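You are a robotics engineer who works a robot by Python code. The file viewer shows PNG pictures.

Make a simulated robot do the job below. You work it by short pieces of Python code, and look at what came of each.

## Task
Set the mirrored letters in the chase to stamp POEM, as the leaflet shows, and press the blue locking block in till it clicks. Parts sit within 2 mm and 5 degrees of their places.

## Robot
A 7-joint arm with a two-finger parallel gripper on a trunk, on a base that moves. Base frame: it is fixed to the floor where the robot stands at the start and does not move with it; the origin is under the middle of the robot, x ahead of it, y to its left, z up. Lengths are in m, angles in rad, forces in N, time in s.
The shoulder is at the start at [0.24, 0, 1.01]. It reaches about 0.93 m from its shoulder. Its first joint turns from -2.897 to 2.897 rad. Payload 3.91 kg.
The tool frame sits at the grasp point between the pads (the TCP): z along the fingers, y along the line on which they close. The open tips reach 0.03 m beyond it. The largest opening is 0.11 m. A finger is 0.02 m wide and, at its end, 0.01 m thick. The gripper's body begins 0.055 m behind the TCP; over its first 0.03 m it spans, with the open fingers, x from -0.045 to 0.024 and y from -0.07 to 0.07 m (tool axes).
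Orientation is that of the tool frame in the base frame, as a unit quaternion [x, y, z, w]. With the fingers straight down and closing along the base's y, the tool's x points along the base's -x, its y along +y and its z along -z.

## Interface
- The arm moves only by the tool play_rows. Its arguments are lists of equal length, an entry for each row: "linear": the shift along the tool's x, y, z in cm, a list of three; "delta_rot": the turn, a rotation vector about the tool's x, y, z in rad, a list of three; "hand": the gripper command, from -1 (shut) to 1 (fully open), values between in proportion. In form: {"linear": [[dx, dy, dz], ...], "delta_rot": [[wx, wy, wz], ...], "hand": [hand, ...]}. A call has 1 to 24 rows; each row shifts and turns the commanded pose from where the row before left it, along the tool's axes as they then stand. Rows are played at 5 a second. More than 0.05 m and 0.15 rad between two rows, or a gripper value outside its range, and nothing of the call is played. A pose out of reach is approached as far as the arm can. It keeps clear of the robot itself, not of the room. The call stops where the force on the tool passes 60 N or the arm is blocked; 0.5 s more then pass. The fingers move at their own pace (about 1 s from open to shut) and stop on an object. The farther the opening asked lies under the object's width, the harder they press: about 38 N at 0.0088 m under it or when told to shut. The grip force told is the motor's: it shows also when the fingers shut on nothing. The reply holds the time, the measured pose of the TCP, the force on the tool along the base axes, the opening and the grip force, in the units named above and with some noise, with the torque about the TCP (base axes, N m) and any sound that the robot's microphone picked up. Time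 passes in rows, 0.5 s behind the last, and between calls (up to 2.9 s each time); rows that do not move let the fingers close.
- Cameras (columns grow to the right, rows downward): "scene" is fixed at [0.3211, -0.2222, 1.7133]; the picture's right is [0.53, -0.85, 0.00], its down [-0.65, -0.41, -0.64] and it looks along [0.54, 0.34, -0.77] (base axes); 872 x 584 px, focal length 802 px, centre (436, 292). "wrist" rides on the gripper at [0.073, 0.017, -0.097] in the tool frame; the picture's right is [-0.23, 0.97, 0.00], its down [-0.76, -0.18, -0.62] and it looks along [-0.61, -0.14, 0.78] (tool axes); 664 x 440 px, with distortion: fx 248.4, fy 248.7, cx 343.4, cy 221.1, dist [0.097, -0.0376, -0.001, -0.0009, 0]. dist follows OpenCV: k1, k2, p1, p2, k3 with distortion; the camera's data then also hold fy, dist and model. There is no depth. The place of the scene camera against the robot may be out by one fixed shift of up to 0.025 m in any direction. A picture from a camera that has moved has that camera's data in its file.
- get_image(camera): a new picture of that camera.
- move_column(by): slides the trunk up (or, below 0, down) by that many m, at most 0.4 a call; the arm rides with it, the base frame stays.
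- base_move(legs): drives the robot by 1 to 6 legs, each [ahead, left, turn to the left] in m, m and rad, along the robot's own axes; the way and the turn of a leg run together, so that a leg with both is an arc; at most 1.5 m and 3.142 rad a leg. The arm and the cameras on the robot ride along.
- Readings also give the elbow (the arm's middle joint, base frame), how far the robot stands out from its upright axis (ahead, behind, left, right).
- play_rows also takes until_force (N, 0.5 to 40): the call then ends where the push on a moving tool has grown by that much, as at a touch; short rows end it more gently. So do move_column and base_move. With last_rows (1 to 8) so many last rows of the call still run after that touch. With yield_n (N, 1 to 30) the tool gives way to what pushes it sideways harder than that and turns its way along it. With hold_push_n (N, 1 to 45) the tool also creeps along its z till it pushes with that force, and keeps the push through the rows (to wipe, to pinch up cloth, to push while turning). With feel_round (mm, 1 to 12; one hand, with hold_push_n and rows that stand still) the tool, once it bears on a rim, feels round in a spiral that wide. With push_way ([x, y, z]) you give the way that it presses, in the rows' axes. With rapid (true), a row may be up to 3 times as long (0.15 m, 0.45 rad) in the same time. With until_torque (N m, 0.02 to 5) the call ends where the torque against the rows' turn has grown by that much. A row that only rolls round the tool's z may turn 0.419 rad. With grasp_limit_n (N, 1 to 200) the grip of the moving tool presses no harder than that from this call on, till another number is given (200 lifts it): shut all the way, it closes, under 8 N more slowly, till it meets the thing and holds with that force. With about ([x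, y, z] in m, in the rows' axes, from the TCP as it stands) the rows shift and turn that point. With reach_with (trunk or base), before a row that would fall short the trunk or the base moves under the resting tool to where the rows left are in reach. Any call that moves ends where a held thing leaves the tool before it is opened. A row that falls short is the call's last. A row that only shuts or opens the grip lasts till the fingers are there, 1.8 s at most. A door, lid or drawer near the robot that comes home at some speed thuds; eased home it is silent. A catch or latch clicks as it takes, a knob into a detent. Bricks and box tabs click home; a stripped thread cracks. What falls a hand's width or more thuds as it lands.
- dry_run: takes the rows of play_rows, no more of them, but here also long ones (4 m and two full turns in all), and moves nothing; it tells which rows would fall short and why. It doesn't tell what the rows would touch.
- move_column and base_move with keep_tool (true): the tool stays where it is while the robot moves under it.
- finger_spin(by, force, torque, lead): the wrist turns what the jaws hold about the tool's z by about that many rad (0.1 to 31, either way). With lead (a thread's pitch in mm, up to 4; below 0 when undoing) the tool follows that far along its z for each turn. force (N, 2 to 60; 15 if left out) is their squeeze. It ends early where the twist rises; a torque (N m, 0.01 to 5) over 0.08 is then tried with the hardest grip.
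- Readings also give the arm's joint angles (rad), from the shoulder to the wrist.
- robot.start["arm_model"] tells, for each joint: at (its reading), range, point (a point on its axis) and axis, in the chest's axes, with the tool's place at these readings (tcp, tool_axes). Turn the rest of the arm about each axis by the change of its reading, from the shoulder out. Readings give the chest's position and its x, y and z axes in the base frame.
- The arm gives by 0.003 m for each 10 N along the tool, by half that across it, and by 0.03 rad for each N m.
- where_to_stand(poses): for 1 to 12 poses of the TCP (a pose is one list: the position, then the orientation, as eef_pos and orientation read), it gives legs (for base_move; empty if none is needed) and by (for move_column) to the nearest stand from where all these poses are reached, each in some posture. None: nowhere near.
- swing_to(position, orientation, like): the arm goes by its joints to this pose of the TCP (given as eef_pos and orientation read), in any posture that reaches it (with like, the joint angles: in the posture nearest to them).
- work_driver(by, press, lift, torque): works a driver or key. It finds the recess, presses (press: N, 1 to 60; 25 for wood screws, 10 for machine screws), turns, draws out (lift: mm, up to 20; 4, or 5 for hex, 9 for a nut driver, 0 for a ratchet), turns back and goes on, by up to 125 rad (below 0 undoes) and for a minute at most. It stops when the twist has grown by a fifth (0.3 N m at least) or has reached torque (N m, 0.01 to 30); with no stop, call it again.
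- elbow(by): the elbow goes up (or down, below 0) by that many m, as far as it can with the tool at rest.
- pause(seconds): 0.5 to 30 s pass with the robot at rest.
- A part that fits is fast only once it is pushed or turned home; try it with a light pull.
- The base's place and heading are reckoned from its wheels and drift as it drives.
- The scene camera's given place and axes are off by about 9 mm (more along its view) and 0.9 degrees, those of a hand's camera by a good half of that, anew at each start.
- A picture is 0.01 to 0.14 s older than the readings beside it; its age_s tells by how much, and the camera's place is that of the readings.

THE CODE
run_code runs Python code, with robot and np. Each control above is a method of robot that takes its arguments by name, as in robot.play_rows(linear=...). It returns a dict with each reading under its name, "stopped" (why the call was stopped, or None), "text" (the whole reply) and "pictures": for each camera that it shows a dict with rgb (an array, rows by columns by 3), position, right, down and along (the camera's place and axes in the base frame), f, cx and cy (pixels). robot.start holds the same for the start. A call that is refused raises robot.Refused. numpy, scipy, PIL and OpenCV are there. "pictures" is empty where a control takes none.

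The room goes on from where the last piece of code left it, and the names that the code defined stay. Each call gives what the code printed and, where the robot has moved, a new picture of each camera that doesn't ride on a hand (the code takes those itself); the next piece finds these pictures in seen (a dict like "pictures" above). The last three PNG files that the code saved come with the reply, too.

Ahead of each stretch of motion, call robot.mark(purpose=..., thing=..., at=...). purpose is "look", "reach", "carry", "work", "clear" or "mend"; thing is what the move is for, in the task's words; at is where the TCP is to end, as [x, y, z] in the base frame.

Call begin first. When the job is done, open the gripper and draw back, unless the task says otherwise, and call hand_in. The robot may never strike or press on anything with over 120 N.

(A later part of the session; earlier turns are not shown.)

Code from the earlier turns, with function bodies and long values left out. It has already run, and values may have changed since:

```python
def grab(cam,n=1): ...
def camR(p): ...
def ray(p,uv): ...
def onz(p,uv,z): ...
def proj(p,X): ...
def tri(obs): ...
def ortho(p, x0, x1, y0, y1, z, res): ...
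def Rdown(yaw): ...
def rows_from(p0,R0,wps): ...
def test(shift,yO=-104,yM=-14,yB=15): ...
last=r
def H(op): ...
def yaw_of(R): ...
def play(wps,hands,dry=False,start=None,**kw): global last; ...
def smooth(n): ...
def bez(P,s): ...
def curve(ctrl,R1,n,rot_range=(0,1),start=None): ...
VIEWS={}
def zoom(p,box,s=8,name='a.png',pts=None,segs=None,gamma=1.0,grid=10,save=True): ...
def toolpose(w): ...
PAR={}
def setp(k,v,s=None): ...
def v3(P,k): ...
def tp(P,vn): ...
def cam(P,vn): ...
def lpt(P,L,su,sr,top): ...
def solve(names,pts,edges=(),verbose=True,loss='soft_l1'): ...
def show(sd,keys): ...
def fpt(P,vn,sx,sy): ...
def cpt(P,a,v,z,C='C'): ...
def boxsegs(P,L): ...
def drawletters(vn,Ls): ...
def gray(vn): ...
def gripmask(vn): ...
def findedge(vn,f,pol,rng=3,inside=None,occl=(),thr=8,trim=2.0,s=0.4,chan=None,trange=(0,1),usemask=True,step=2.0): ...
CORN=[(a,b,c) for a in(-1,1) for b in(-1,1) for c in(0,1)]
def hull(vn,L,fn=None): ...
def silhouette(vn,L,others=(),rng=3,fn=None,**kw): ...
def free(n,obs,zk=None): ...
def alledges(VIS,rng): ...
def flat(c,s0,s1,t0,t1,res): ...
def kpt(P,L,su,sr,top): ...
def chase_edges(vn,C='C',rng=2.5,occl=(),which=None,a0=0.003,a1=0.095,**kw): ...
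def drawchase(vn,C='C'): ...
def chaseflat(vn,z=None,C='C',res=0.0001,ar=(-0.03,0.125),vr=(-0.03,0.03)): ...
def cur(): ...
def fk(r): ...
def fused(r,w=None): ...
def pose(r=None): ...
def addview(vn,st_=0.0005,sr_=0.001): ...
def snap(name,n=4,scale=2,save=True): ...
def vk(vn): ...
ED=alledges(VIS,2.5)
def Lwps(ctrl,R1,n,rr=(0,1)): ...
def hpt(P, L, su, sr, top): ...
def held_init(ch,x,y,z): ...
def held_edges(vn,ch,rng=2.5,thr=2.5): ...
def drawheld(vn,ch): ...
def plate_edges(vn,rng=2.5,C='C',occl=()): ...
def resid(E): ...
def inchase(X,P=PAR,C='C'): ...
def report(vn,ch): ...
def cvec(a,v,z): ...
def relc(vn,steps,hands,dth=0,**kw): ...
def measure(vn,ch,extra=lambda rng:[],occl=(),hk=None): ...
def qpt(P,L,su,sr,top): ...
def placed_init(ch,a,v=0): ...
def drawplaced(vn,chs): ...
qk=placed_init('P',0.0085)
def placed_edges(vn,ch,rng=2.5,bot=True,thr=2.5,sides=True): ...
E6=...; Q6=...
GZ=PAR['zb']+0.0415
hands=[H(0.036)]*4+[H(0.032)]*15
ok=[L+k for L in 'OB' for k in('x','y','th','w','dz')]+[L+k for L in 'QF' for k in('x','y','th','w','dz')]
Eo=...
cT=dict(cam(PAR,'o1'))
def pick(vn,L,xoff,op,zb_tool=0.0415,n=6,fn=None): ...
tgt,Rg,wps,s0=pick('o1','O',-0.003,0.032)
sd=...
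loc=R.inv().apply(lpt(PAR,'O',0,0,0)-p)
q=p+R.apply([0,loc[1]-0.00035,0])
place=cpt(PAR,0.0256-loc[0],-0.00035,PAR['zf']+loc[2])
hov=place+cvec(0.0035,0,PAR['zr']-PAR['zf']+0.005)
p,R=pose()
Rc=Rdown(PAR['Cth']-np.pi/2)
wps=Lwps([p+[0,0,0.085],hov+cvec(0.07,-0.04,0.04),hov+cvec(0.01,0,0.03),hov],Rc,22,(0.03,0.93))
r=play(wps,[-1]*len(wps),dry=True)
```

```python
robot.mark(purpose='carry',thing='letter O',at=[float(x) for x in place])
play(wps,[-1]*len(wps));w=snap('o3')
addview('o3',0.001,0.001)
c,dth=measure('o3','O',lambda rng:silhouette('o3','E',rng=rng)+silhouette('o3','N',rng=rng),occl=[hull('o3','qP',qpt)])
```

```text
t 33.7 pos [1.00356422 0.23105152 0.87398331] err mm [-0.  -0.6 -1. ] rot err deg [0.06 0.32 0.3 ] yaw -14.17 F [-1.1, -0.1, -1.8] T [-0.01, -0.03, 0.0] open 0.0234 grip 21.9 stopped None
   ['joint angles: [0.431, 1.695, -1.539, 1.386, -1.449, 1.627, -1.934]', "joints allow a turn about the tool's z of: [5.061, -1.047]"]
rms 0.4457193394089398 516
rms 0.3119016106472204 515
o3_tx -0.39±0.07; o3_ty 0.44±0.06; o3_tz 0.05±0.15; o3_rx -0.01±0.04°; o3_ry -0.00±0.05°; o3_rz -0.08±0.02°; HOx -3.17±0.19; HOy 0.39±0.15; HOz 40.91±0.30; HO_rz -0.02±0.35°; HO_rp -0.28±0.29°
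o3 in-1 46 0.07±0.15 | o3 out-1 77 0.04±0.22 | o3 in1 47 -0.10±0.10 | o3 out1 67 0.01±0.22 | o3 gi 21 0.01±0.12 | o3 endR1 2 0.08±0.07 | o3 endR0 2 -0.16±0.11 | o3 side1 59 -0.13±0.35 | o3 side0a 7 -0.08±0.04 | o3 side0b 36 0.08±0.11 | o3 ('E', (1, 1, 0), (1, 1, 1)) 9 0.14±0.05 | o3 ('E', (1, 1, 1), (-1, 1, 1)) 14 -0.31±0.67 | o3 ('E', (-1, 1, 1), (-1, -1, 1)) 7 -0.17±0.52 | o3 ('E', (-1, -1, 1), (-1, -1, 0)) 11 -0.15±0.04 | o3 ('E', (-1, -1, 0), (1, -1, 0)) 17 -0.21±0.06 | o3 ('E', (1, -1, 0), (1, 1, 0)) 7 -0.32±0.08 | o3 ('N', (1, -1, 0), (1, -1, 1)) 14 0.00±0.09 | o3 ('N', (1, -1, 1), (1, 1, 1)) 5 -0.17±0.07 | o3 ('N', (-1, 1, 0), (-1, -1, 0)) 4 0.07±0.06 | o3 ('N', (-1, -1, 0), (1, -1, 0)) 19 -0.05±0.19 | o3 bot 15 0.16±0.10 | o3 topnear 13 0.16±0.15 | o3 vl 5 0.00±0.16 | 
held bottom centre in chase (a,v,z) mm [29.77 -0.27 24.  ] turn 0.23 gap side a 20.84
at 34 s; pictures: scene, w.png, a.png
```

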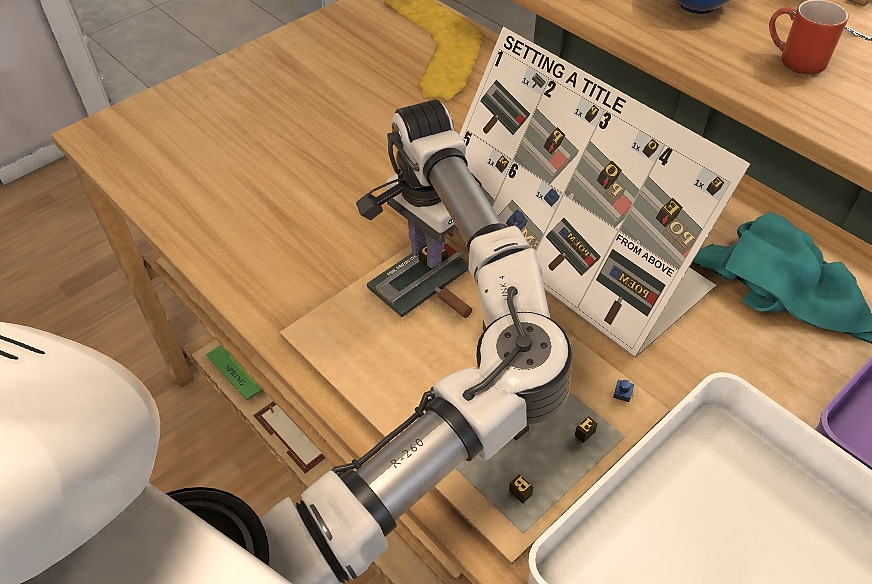

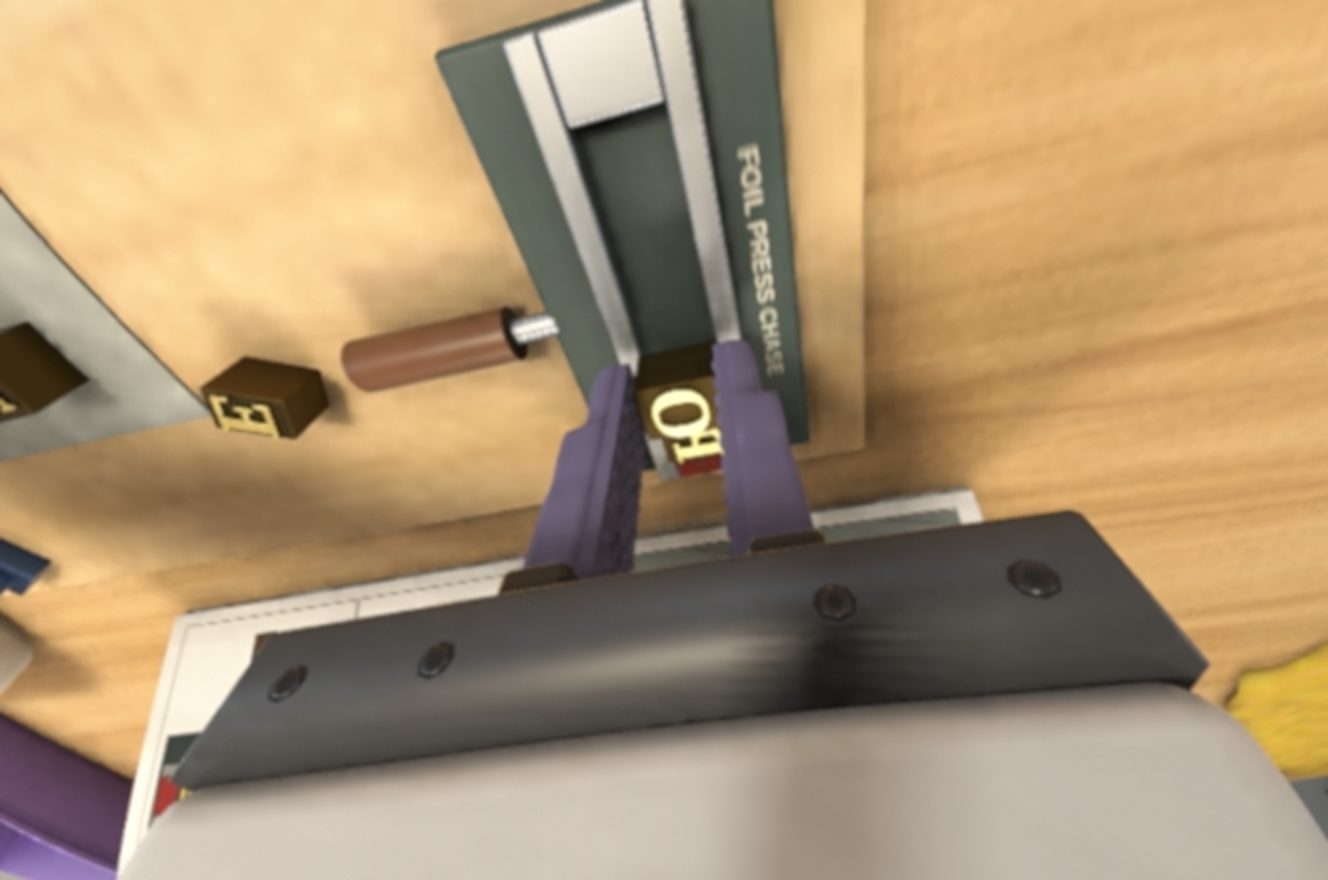

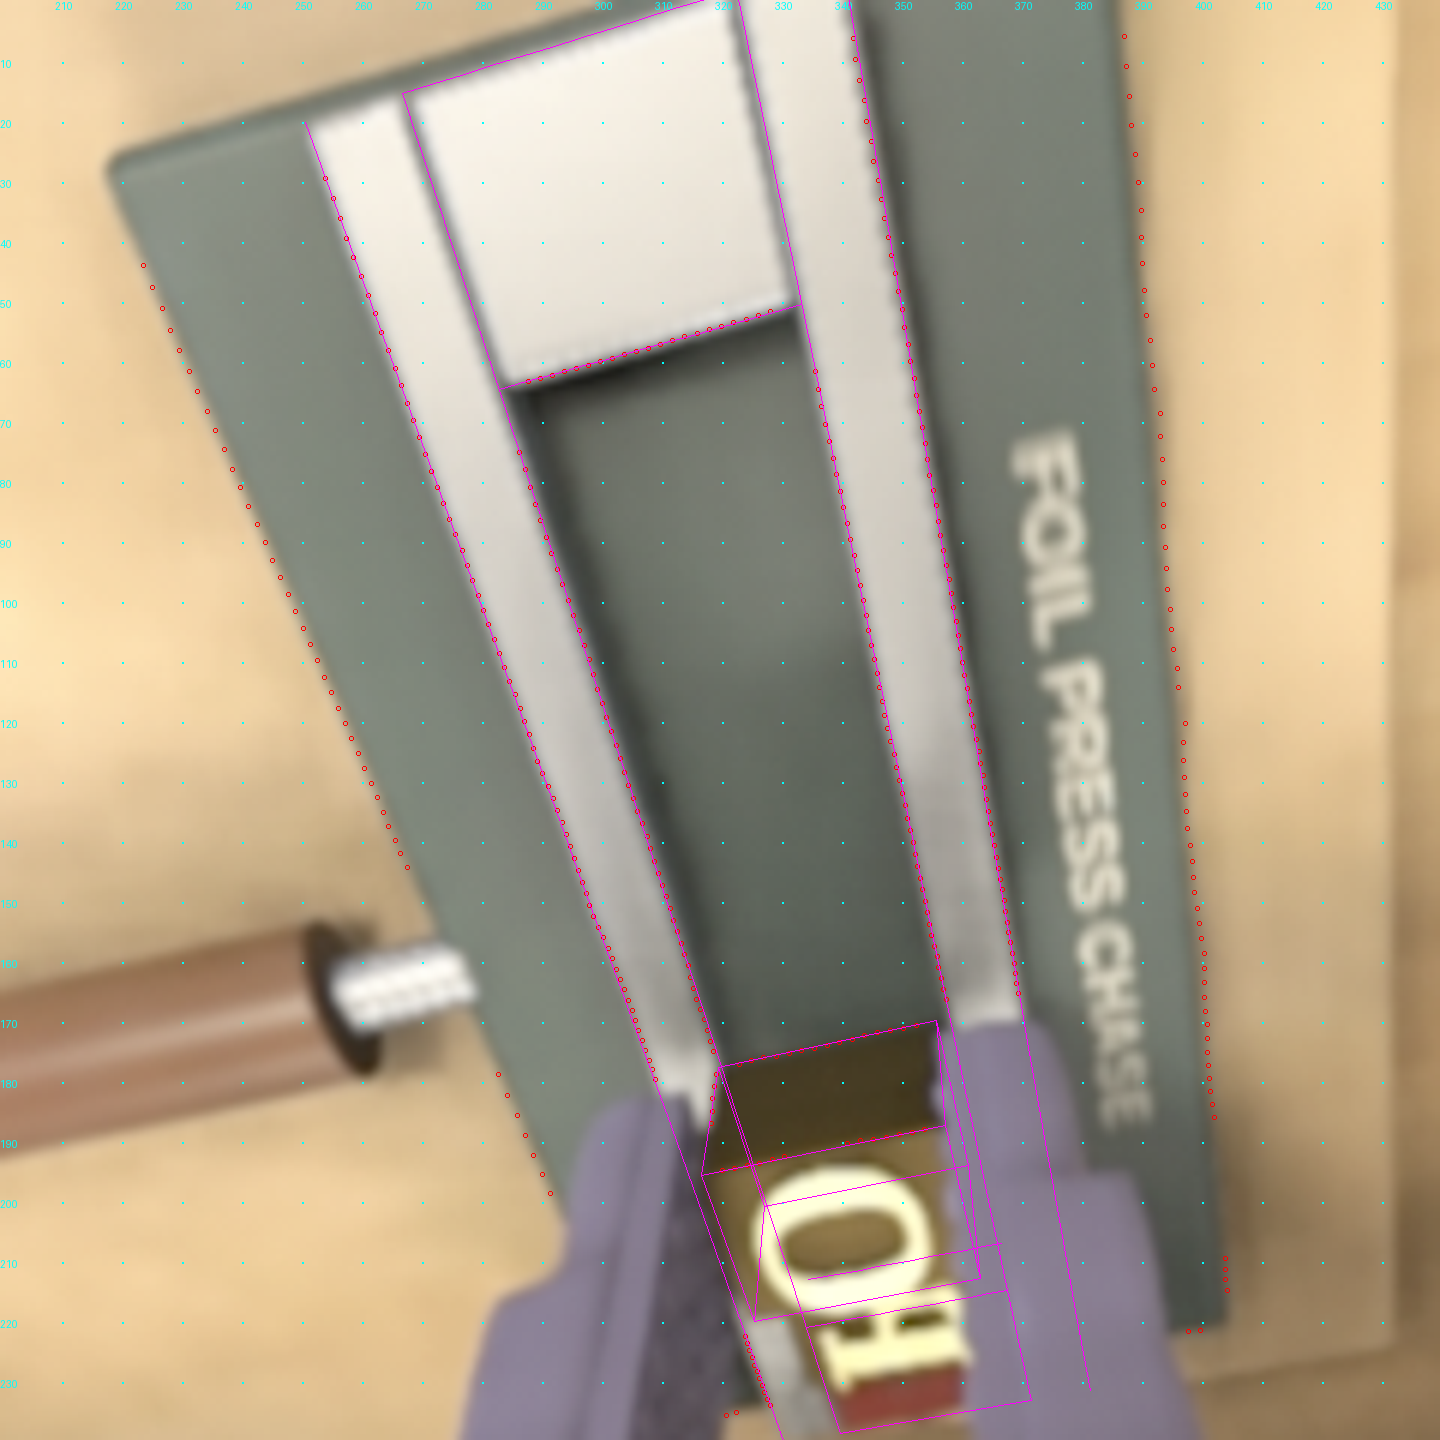

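```python
def lower(vn,c,dth,a_t,v_t=0.05,extra=1.3):
    c=c*1000;da=a_t-c[0];dv=v_t-c[1];zr=PAR['zr']*1000;zf=PAR['zf']*1000
    zs=[c[2]-0.25*(c[2]-zr),c[2]-0.58*(c[2]-zr),zr+0.3,zr-1.2,zr-3,zr-5,zf+1.5,zf+0.4,zf-0.5,zf-extra]
    fa=[0.3,0.57,0.72,0.8,0.87,0.94,0.99,1,1,1];fv=[0.6,1]+[1]*8
    steps=[(da*f,dv*g,z-c[2]) for f,g,z in zip(fa,fv,zs)]
    print(np.round(steps,2).tolist())
    return relc(vn,steps,[-1]*len(steps),dth=-dth,until_force=3)
lower('o3',c,dth,25.6)
w=snap('o4');addview('o4',0.001,0.001)
c,dth=measure('o4','O',lambda rng:silhouette('o4','E',rng=rng),occl=[hull('o4','qP',qpt)])
```

```text
[[-1.25, 0.19, -1.0], [-2.38, 0.32, -2.31], [-3.0, 0.32, -3.68], [-3.33, 0.32, -5.18], [-3.63, 0.32, -6.98], [-3.92, 0.32, -8.98], [-4.13, 0.32, -10.7], [-4.17, 0.32, -11.8], [-4.17, 0.32, -12.7], [-4.17, 0.32, -13.5]]
t 36.0 pos [1.00658868 0.231238   0.8613678 ] err mm [-0.7  0.5  0.8] rot err deg [-0.06  0.01  0.29] yaw -14.19 F [0.8, -0.6, -0.6] T [-0.01, -0.03, 0.0] open 0.0234 grip 22.4 stopped None
   ['joint angles: [0.426, 1.679, -1.553, 1.375, -1.463, 1.613, -1.941]', "joints allow a turn about the tool's z of: [5.061, -1.047]"]
rms 0.39182448483572285 485
rms 0.3693980340351214 492
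o4_tx -0.08±0.06; o4_ty 0.05±0.06; o4_tz -0.10±0.14; o4_rx -0.01±0.05°; o4_ry -0.00±0.05°; o4_rz -0.05±0.03°; HOx -3.18±0.19; HOy 0.10±0.13; HOz 40.85±0.29; HO_rz 0.04±0.35°; HO_rp -0.37±0.32°
o4 in-1 48 0.10±0.19 | o4 out-1 74 0.06±0.24 | o4 in1 48 -0.05±0.10 | o4 out1 67 -0.01±0.28 | o4 gi 23 0.02±0.19 | o4 endR1 2 -0.04±0.01 | o4 side1 63 0.09±0.34 | o4 side0a 8 0.02±0.06 | o4 side0b 40 0.07±0.08 | o4 ('E', (1, 1, 0), (1, 1, 1)) 11 0.02±0.05 | o4 ('E', (1, 1, 1), (-1, 1, 1)) 15 -0.53±0.64 | o4 ('E', (-1, 1, 1), (-1, -1, 1)) 9 -0.23±0.43 | o4 ('E', (-1, -1, 1), (-1, -1, 0)) 13 -0.09±0.06 | o4 ('E', (-1, -1, 0), (1, -1, 0)) 18 -0.26±0.07 | o4 ('E', (1, -1, 0), (1, 1, 0)) 7 -0.49±0.10 | o4 bot 15 0.21±0.07 | o4 topnear 13 0.17±0.14 | o4 vl 5 -0.24±0.58 | o4 vr 2 -0.15±0.03 | 
held bottom centre in chase (a,v,z) mm [2.648e+01 2.000e-02 1.130e+01] turn 0.18 gap side a 17.54
at 36 s; pictures: scene, w.png, a.png
```

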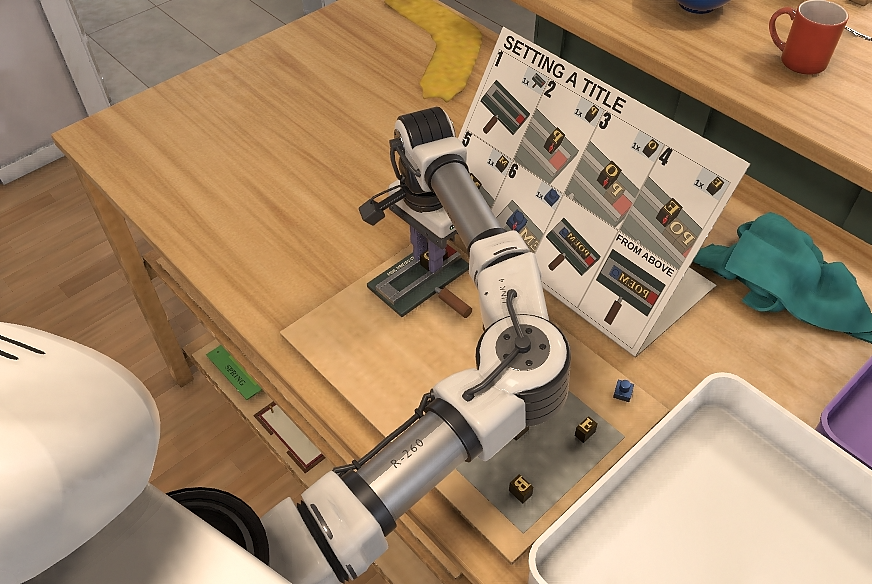

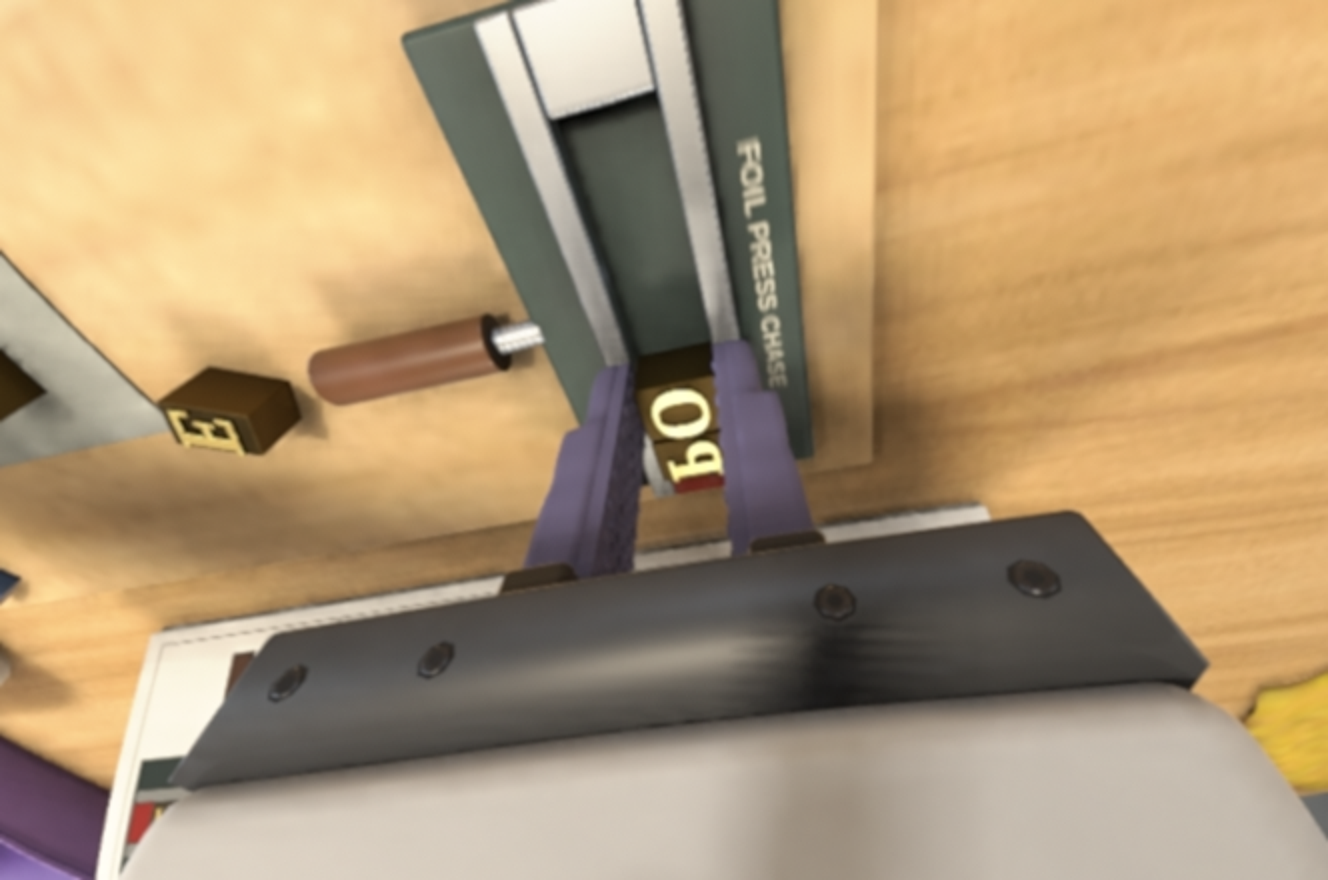

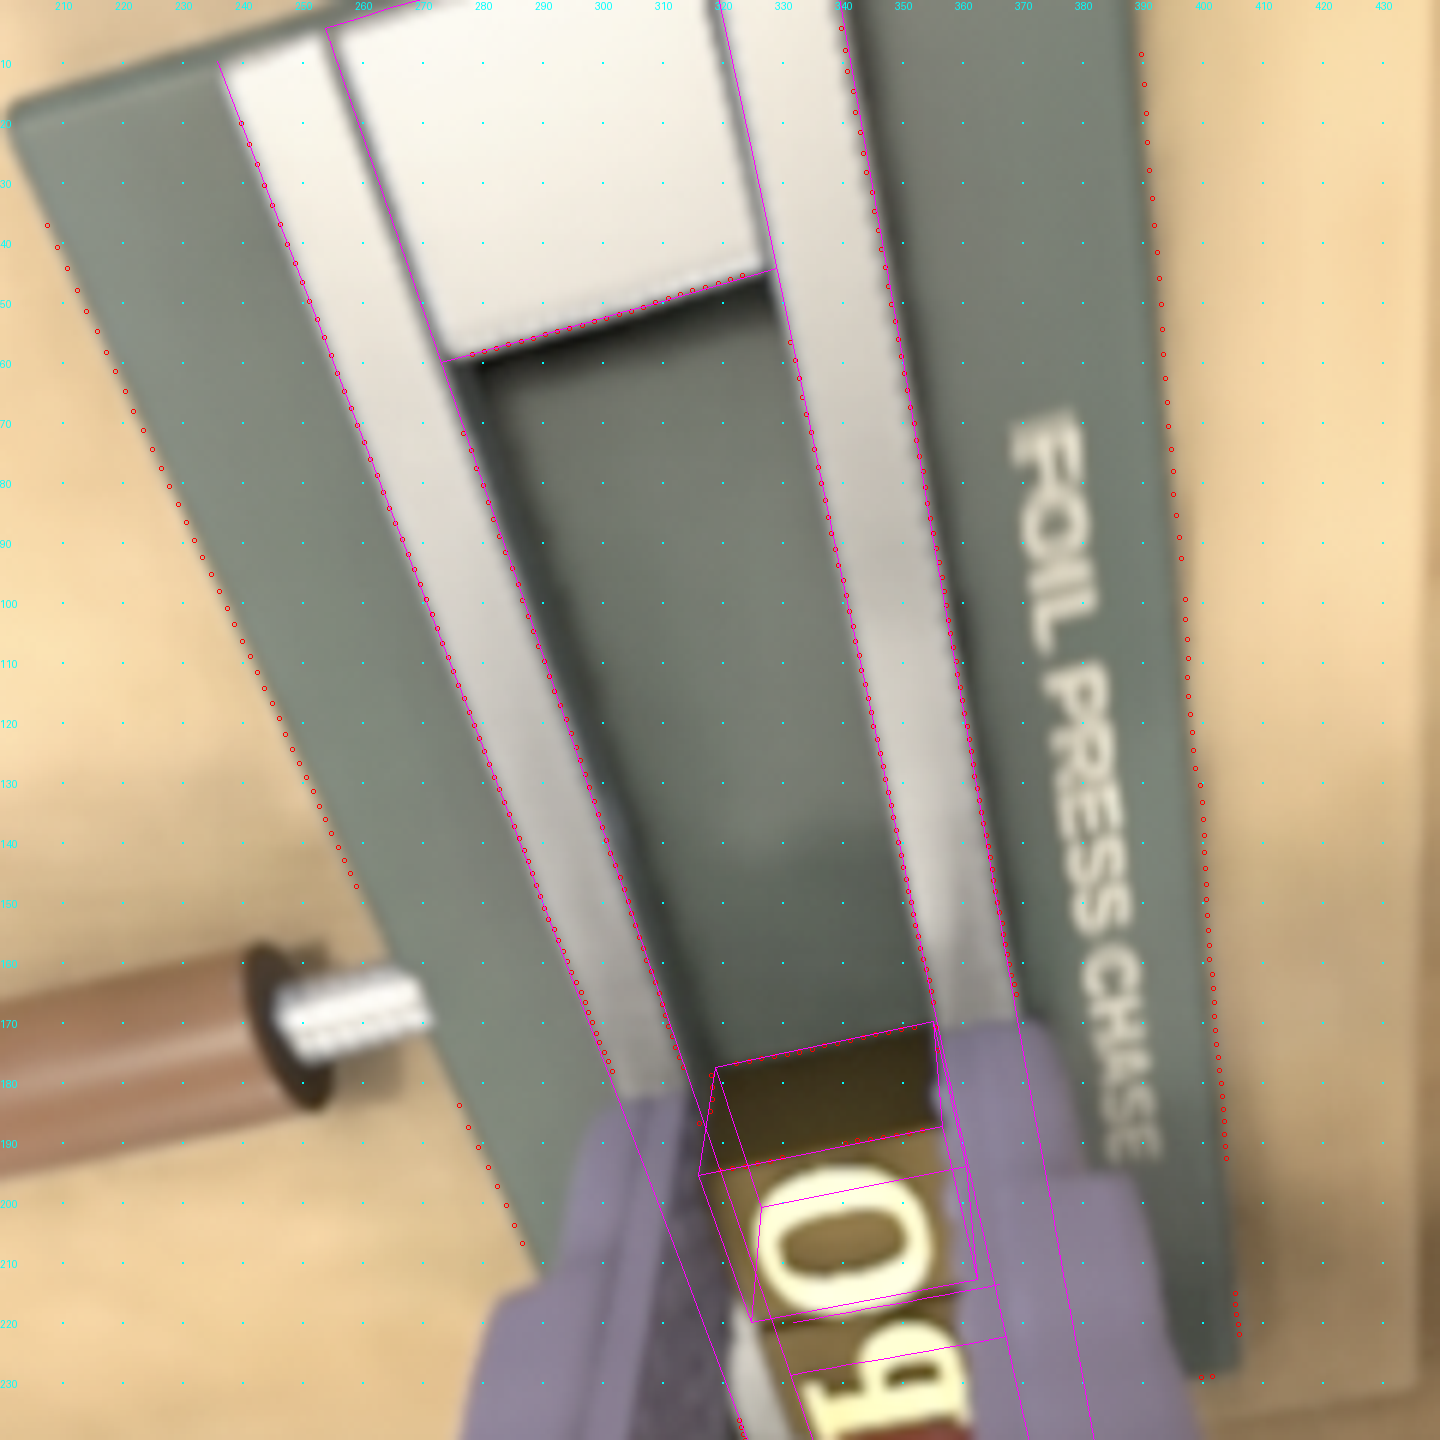

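```python
relc('o4',[(-0.6,0,-0.1),(-1.2,0,-0.3),(-1.5,0,-0.7)],[-1]*3,until_force=3)
w=snap('o5');addview('o5',0.001,0.001)
c,dth=measure('o5','O',lambda rng:silhouette('o5','E',rng=rng),occl=[hull('o5','qP',qpt)])
zoom(w,(300,160,390,260),12,'b.png',gamma=0.7,segs=drawplaced('o5','P'))
```

```text
t 36.8 pos [1.00784842 0.23065092 0.86163901] err mm [-0.1 -0.3  1.1] rot err deg [-0.   -0.05  0.04] yaw -14.21 F [0.2, -0.8, 2.7] T [-0.06, 0.0, 0.02] open 0.0234 grip 21.8 stopped None
   ['joint angles: [0.424, 1.679, -1.555, 1.37, -1.464, 1.611, -1.944]', "joints allow a turn about the tool's z of: [5.061, -1.047]"]
rms 0.3483186640985714 500
rms 0.3191673409603997 500
o5_tx -0.31±0.06; o5_ty 0.35±0.06; o5_tz -0.43±0.14; o5_rx -0.00±0.05°; o5_ry -0.00±0.05°; o5_rz -0.04±0.03°; HOx -3.17±0.19; HOy 0.04±0.16; HOz 40.81±0.29; HO_rz 0.06±0.35°; HO_rp -0.38±0.32°
o5 in-1 50 0.09±0.19 | o5 out-1 76 0.08±0.24 | o5 in1 49 -0.04±0.10 | o5 out1 67 -0.00±0.27 | o5 gi 23 0.02±0.17 | o5 endR1 2 -0.07±0.01 | o5 side1 67 0.11±0.38 | o5 side0a 9 -0.01±0.04 | o5 side0b 41 0.07±0.09 | o5 ('E', (1, 1, 0), (1, 1, 1)) 11 0.03±0.05 | o5 ('E', (1, 1, 1), (-1, 1, 1)) 15 -0.53±0.56 | o5 ('E', (-1, 1, 1), (-1, -1, 1)) 8 -0.13±0.09 | o5 ('E', (-1, -1, 1), (-1, -1, 0)) 13 -0.10±0.05 | o5 ('E', (-1, -1, 0), (1, -1, 0)) 18 -0.25±0.06 | o5 ('E', (1, -1, 0), (1, 1, 0)) 8 -0.44±0.10 | o5 bot 15 0.21±0.07 | o5 topnear 13 0.16±0.13 | o5 vl 2 -0.58±0.48 | o5 vr 2 -0.26±0.02 | 
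held bottom centre in chase (a,v,z) mm [25.39 -0.05 11.29] turn 0.16 gap side a 16.46
at 37 s; pictures: scene, w.png, a.png, b.png
```

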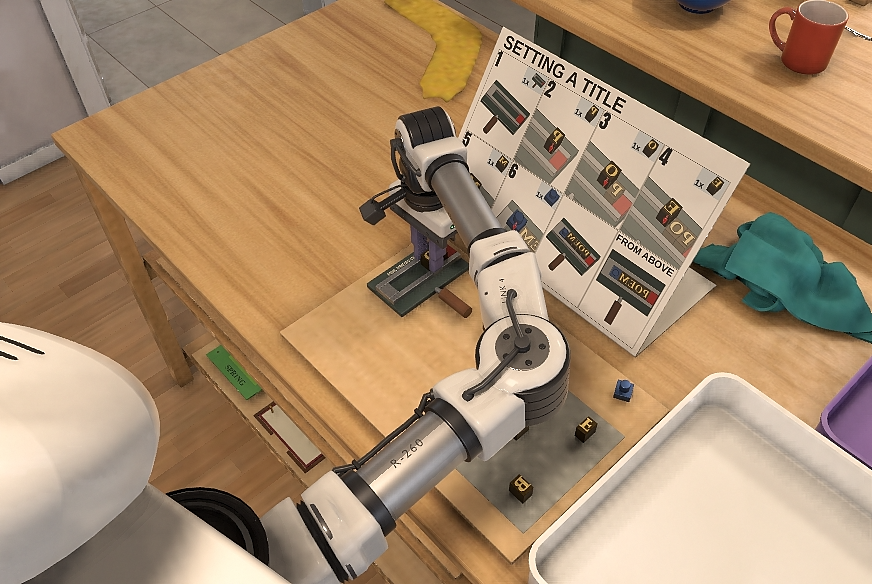

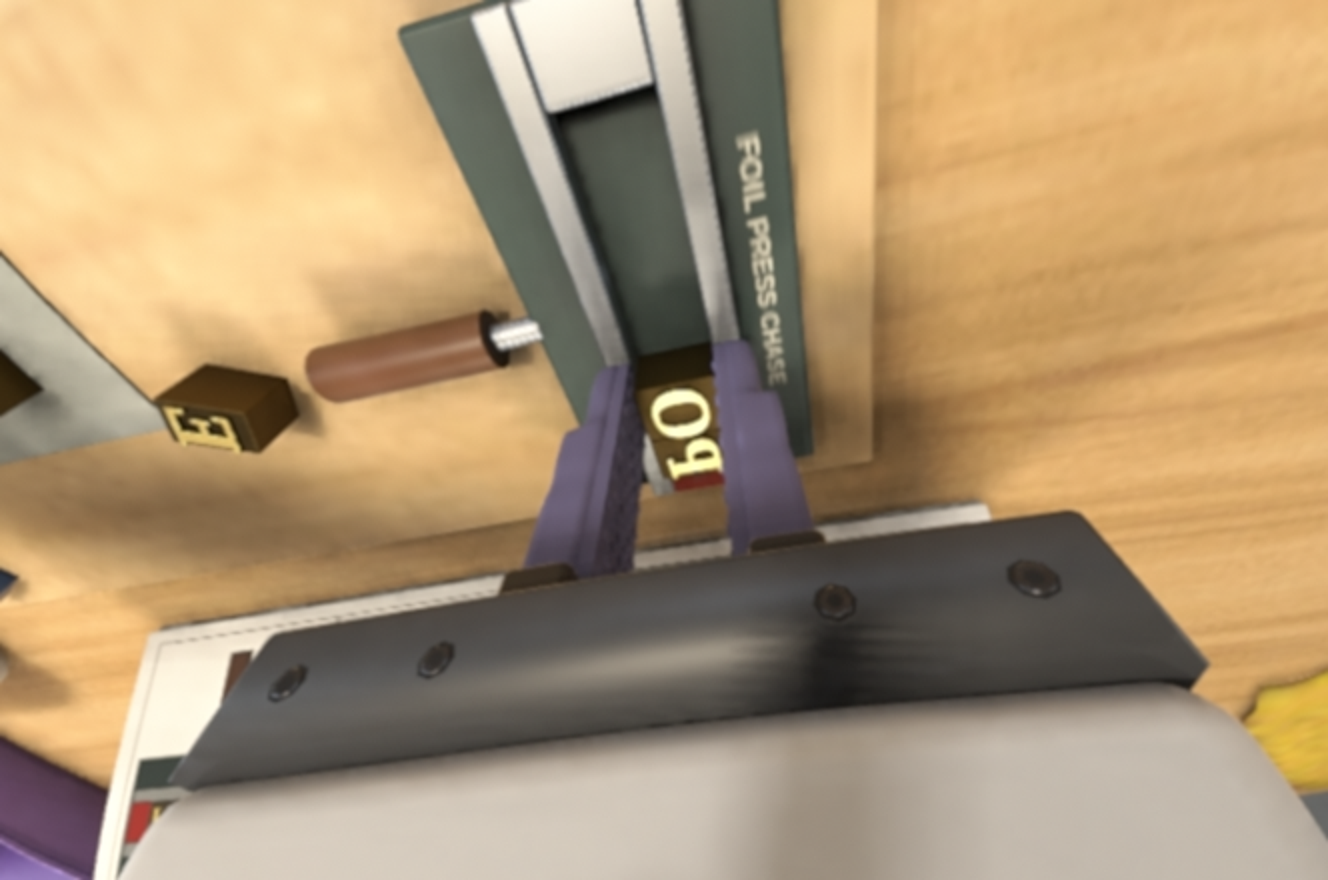

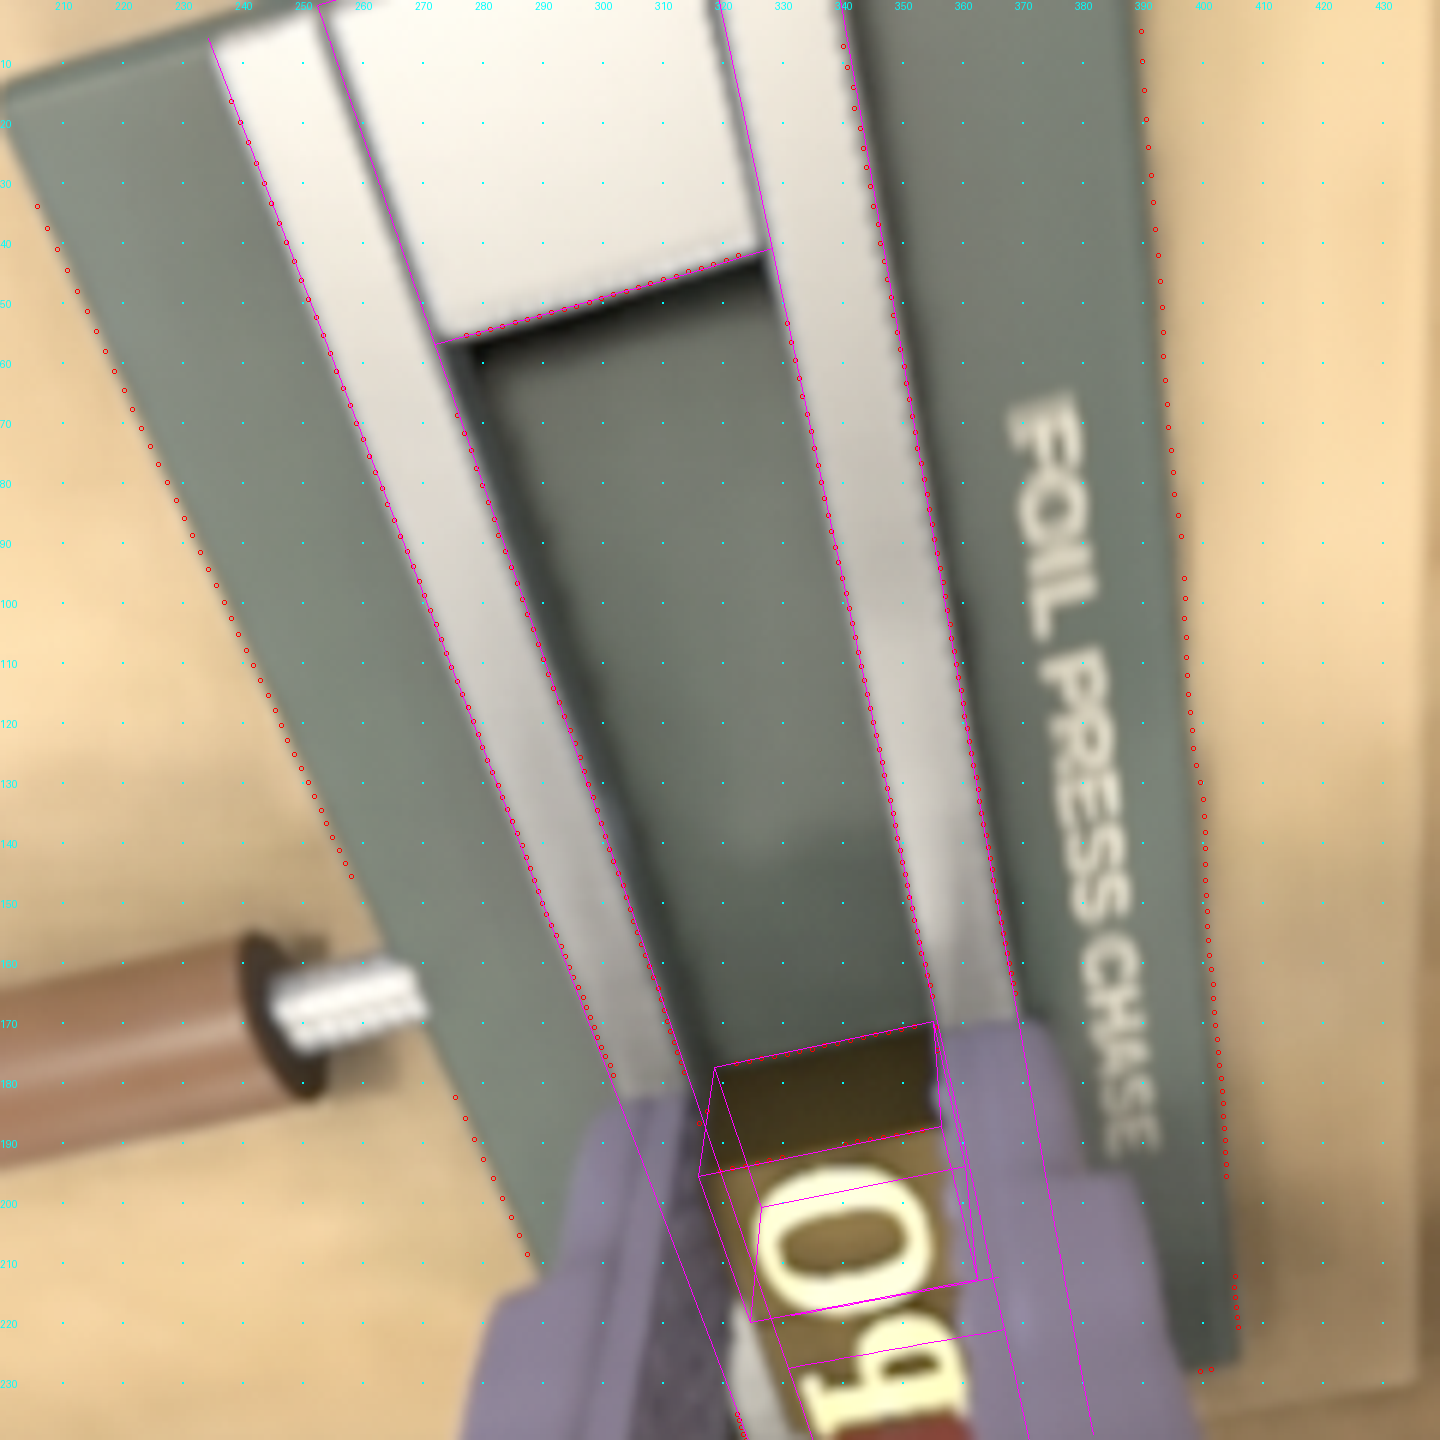

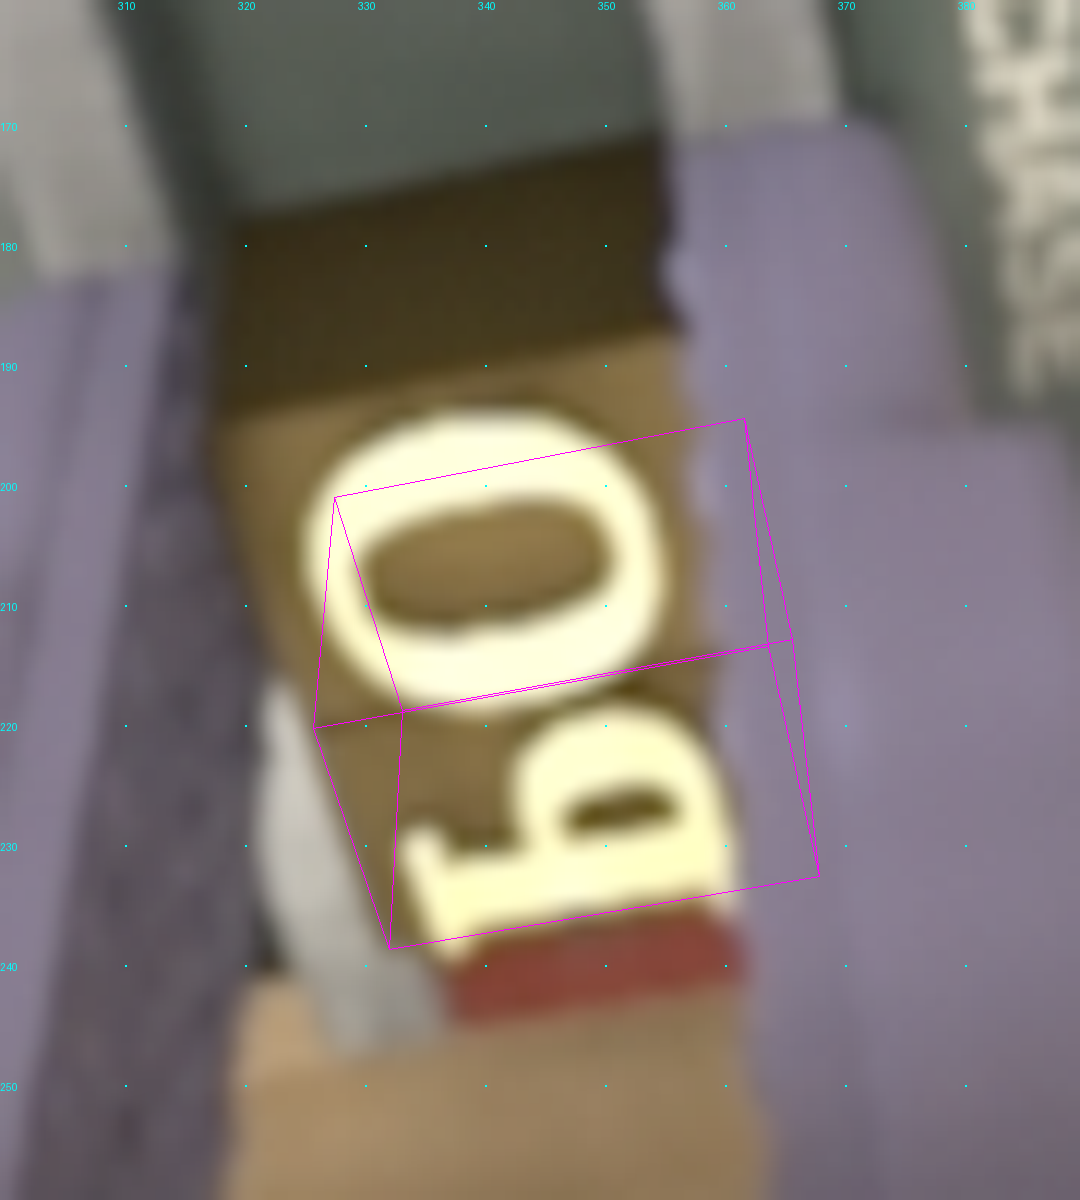

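```python
PAR['zf']=0.0115
placed_init('O',0.0254)
p,R=tp(PAR,'o5')
up1=p+[0,0,0.02]
robot.mark(purpose='clear',thing='letter O',at=[float(x) for x in up1])
Rg=Rdown(PAR['Eth']-np.pi/2)
tgt=lpt(PAR,'E',0,0,0)-Rg.apply([-0.0033,0.00035,0.0412])
wps=curve([p+[0,0,0.04],p+[0,0,0.065],tgt+[0,0,0.075],tgt+[0,0,0.045],tgt],Rg,17,(0.2,0.8),start=(p,R))
lin,rot=rows_from(p,R,wps);print(np.linalg.norm(lin,axis=1).max(),np.linalg.norm(rot,axis=1).max())
print(np.array([np.r_[x[0]-p,x[0]-tgt] for x in wps]).round(4)*1000)
r=play([(p,R)]+wps,[H(0.034)]*18,dry=True,start=(p,R))
```

```text
2.455447232735566 0.06834584848904675
[[-0.000e+00 -0.000e+00  1.800e+00  5.360e+01  1.357e+02  1.270e+01]
 [-0.000e+00 -1.000e-01  7.000e+00  5.360e+01  1.356e+02  1.790e+01]
 [-2.000e-01 -6.000e-01  1.480e+01  5.340e+01  1.351e+02  2.570e+01]
 [-1.100e+00 -2.700e+00  2.410e+01  5.260e+01  1.330e+02  3.500e+01]
 [-3.300e+00 -8.200e+00  3.370e+01  5.040e+01  1.274e+02  4.460e+01]
 [-7.500e+00 -1.890e+01  4.220e+01  4.620e+01  1.168e+02  5.310e+01]
 [-1.400e+01 -3.540e+01  4.850e+01  3.970e+01  1.003e+02  5.940e+01]
 [-2.230e+01 -5.640e+01  5.150e+01  3.130e+01  7.920e+01  6.240e+01]
 [-3.130e+01 -7.920e+01  5.060e+01  2.230e+01  5.640e+01  6.160e+01]
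 [-3.970e+01 -1.003e+02  4.590e+01  1.400e+01  3.540e+01  5.680e+01]
 [-4.620e+01 -1.168e+02  3.790e+01  7.500e+00  1.890e+01  4.880e+01]
 [-5.040e+01 -1.274e+02  2.760e+01  3.300e+00  8.200e+00  3.860e+01]
 [-5.260e+01 -1.330e+02  1.650e+01  1.100e+00  2.700e+00  2.740e+01]
 [-5.340e+01 -1.351e+02  5.800e+00  2.000e-01  6.000e-01  1.670e+01]
 [-5.360e+01 -1.356e+02 -3.000e+00  0.000e+00  1.000e-01  7.900e+00]
 [-5.360e+01 -1.357e+02 -8.800e+00  0.000e+00  0.000e+00  2.100e+00]
 [-5.360e+01 -1.357e+02 -1.090e+01  0.000e+00  0.000e+00  0.000e+00]]
dry: every row is in reach
at 37 s; pictures: scene
```

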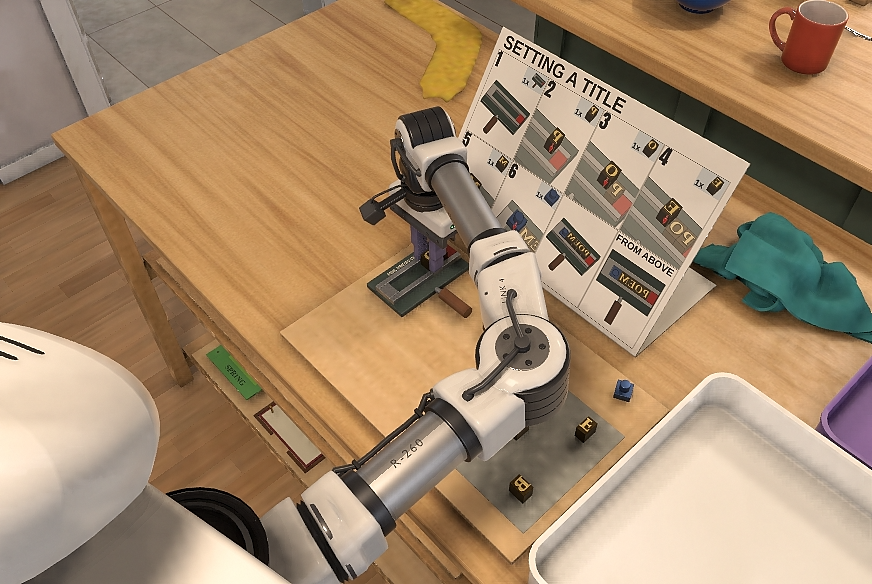

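```python
play([(p,R)],[H(0.034)],start=(p,R))
assert last['opening']>0.03
robot.mark(purpose='reach',thing='letter E',at=[float(x) for x in tgt])
play(wps,[H(0.034)]*len(wps),start=(p,R))
w=snap('e1');addview('e1',0.001,0.001)
for rng in(4,2):
    Ee=[e for L in 'EN' for e in silhouette('e1',L,'EN',rng,thr=4)]+plate_edges('e1',rng)+chase_edges('e1',rng=rng,occl=[hull('e1','qP',qpt),hull('e1','qO',qpt)],which=['out-1','gi'])
    sd,s=solve(vk('e1'),[],Ee)
show(sd,vk('e1'));resid(Ee)
p,R=tp(PAR,'e1');loc=R.inv().apply(lpt(PAR,'E',0,0,0)-p);print('E bottom in tool',loc*1000,np.degrees(PAR['Eth'])-90-yaw_of(R))
zoom(w,(270,140,410,250),9,'a.png',segs=drawletters('e1','E'),gamma=0.7)
```

```text
t 37.6 pos [1.00840588 0.23013617 0.8598916 ] err mm [ 0.9 -0.9 -1.3] rot err deg [ 0.04 -0.07 -0.21] yaw -14.45 F [0.2, 0.5, 0.5] T [-0.01, -0.01, 0.01] open 0.0341 grip 0.2 stopped None
   ['mean force: [0.04, 0.23, 2.2]', 'joint angles: [0.426, 1.677, -1.557, 1.374, -1.466, 1.607, -1.939]', "joints allow a turn about the tool's z of: [5.061, -1.047]"]
t 41.3 pos [0.95369914 0.09530945 0.84835082] err mm [-0.2 -0.  -1.9] rot err deg [-0.02 -0.23 -0.05] yaw -40.34 F [0.5, 0.3, -0.3] T [-0.01, -0.02, -0.01] open 0.0341 grip 0.1 stopped None
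   ['joint angles: [0.82, 1.672, -1.543, 1.714, -1.471, 1.581, -1.541]', "joints allow a turn about the tool's z of: [4.712, -1.396]"]
rms 1.1423256722705506 239
rms 0.8143031776987887 223
e1_tx -0.00±0.06; e1_ty -0.33±0.07; e1_tz 0.75±0.08; e1_rx 0.02±0.05°; e1_ry -0.02±0.05°; e1_rz 0.02±0.03°
e1 ('E', (1, 1, 1), (-1, 1, 1)) 13 -0.47±0.58 | e1 ('E', (-1, 1, 1), (-1, -1, 1)) 9 0.13±0.07 | e1 ('E', (-1, -1, 1), (-1, -1, 0)) 7 0.09±0.15 | e1 ('E', (-1, -1, 0), (1, -1, 0)) 16 -0.51±0.05 | e1 ('E', (1, -1, 0), (1, 1, 0)) 9 0.49±0.50 | e1 ('E', (1, 1, 0), (1, 1, 1)) 7 -0.03±0.57 | e1 ('N', (1, -1, 0), (1, -1, 1)) 9 -0.27±0.05 | e1 ('N', (1, -1, 1), (1, 1, 1)) 8 -0.18±0.06 | e1 ('N', (1, 1, 1), (-1, 1, 1)) 10 -0.45±1.08 | e1 ('N', (-1, 1, 1), (-1, 1, 0)) 10 -0.23±0.12 | e1 ('N', (-1, 1, 0), (-1, -1, 0)) 8 -0.12±0.14 | e1 ('N', (-1, -1, 0), (1, -1, 0)) 16 -0.50±0.18 | e1 endR0 16 -0.08±0.06 | e1 out-1 72 -0.06±0.25 | e1 gi 7 0.06±1.03 | 
E bottom in tool [-3.09637159  0.63867514 40.01098722] 0.030132256141044422
at 41 s; pictures: scene, w.png, a.png
```

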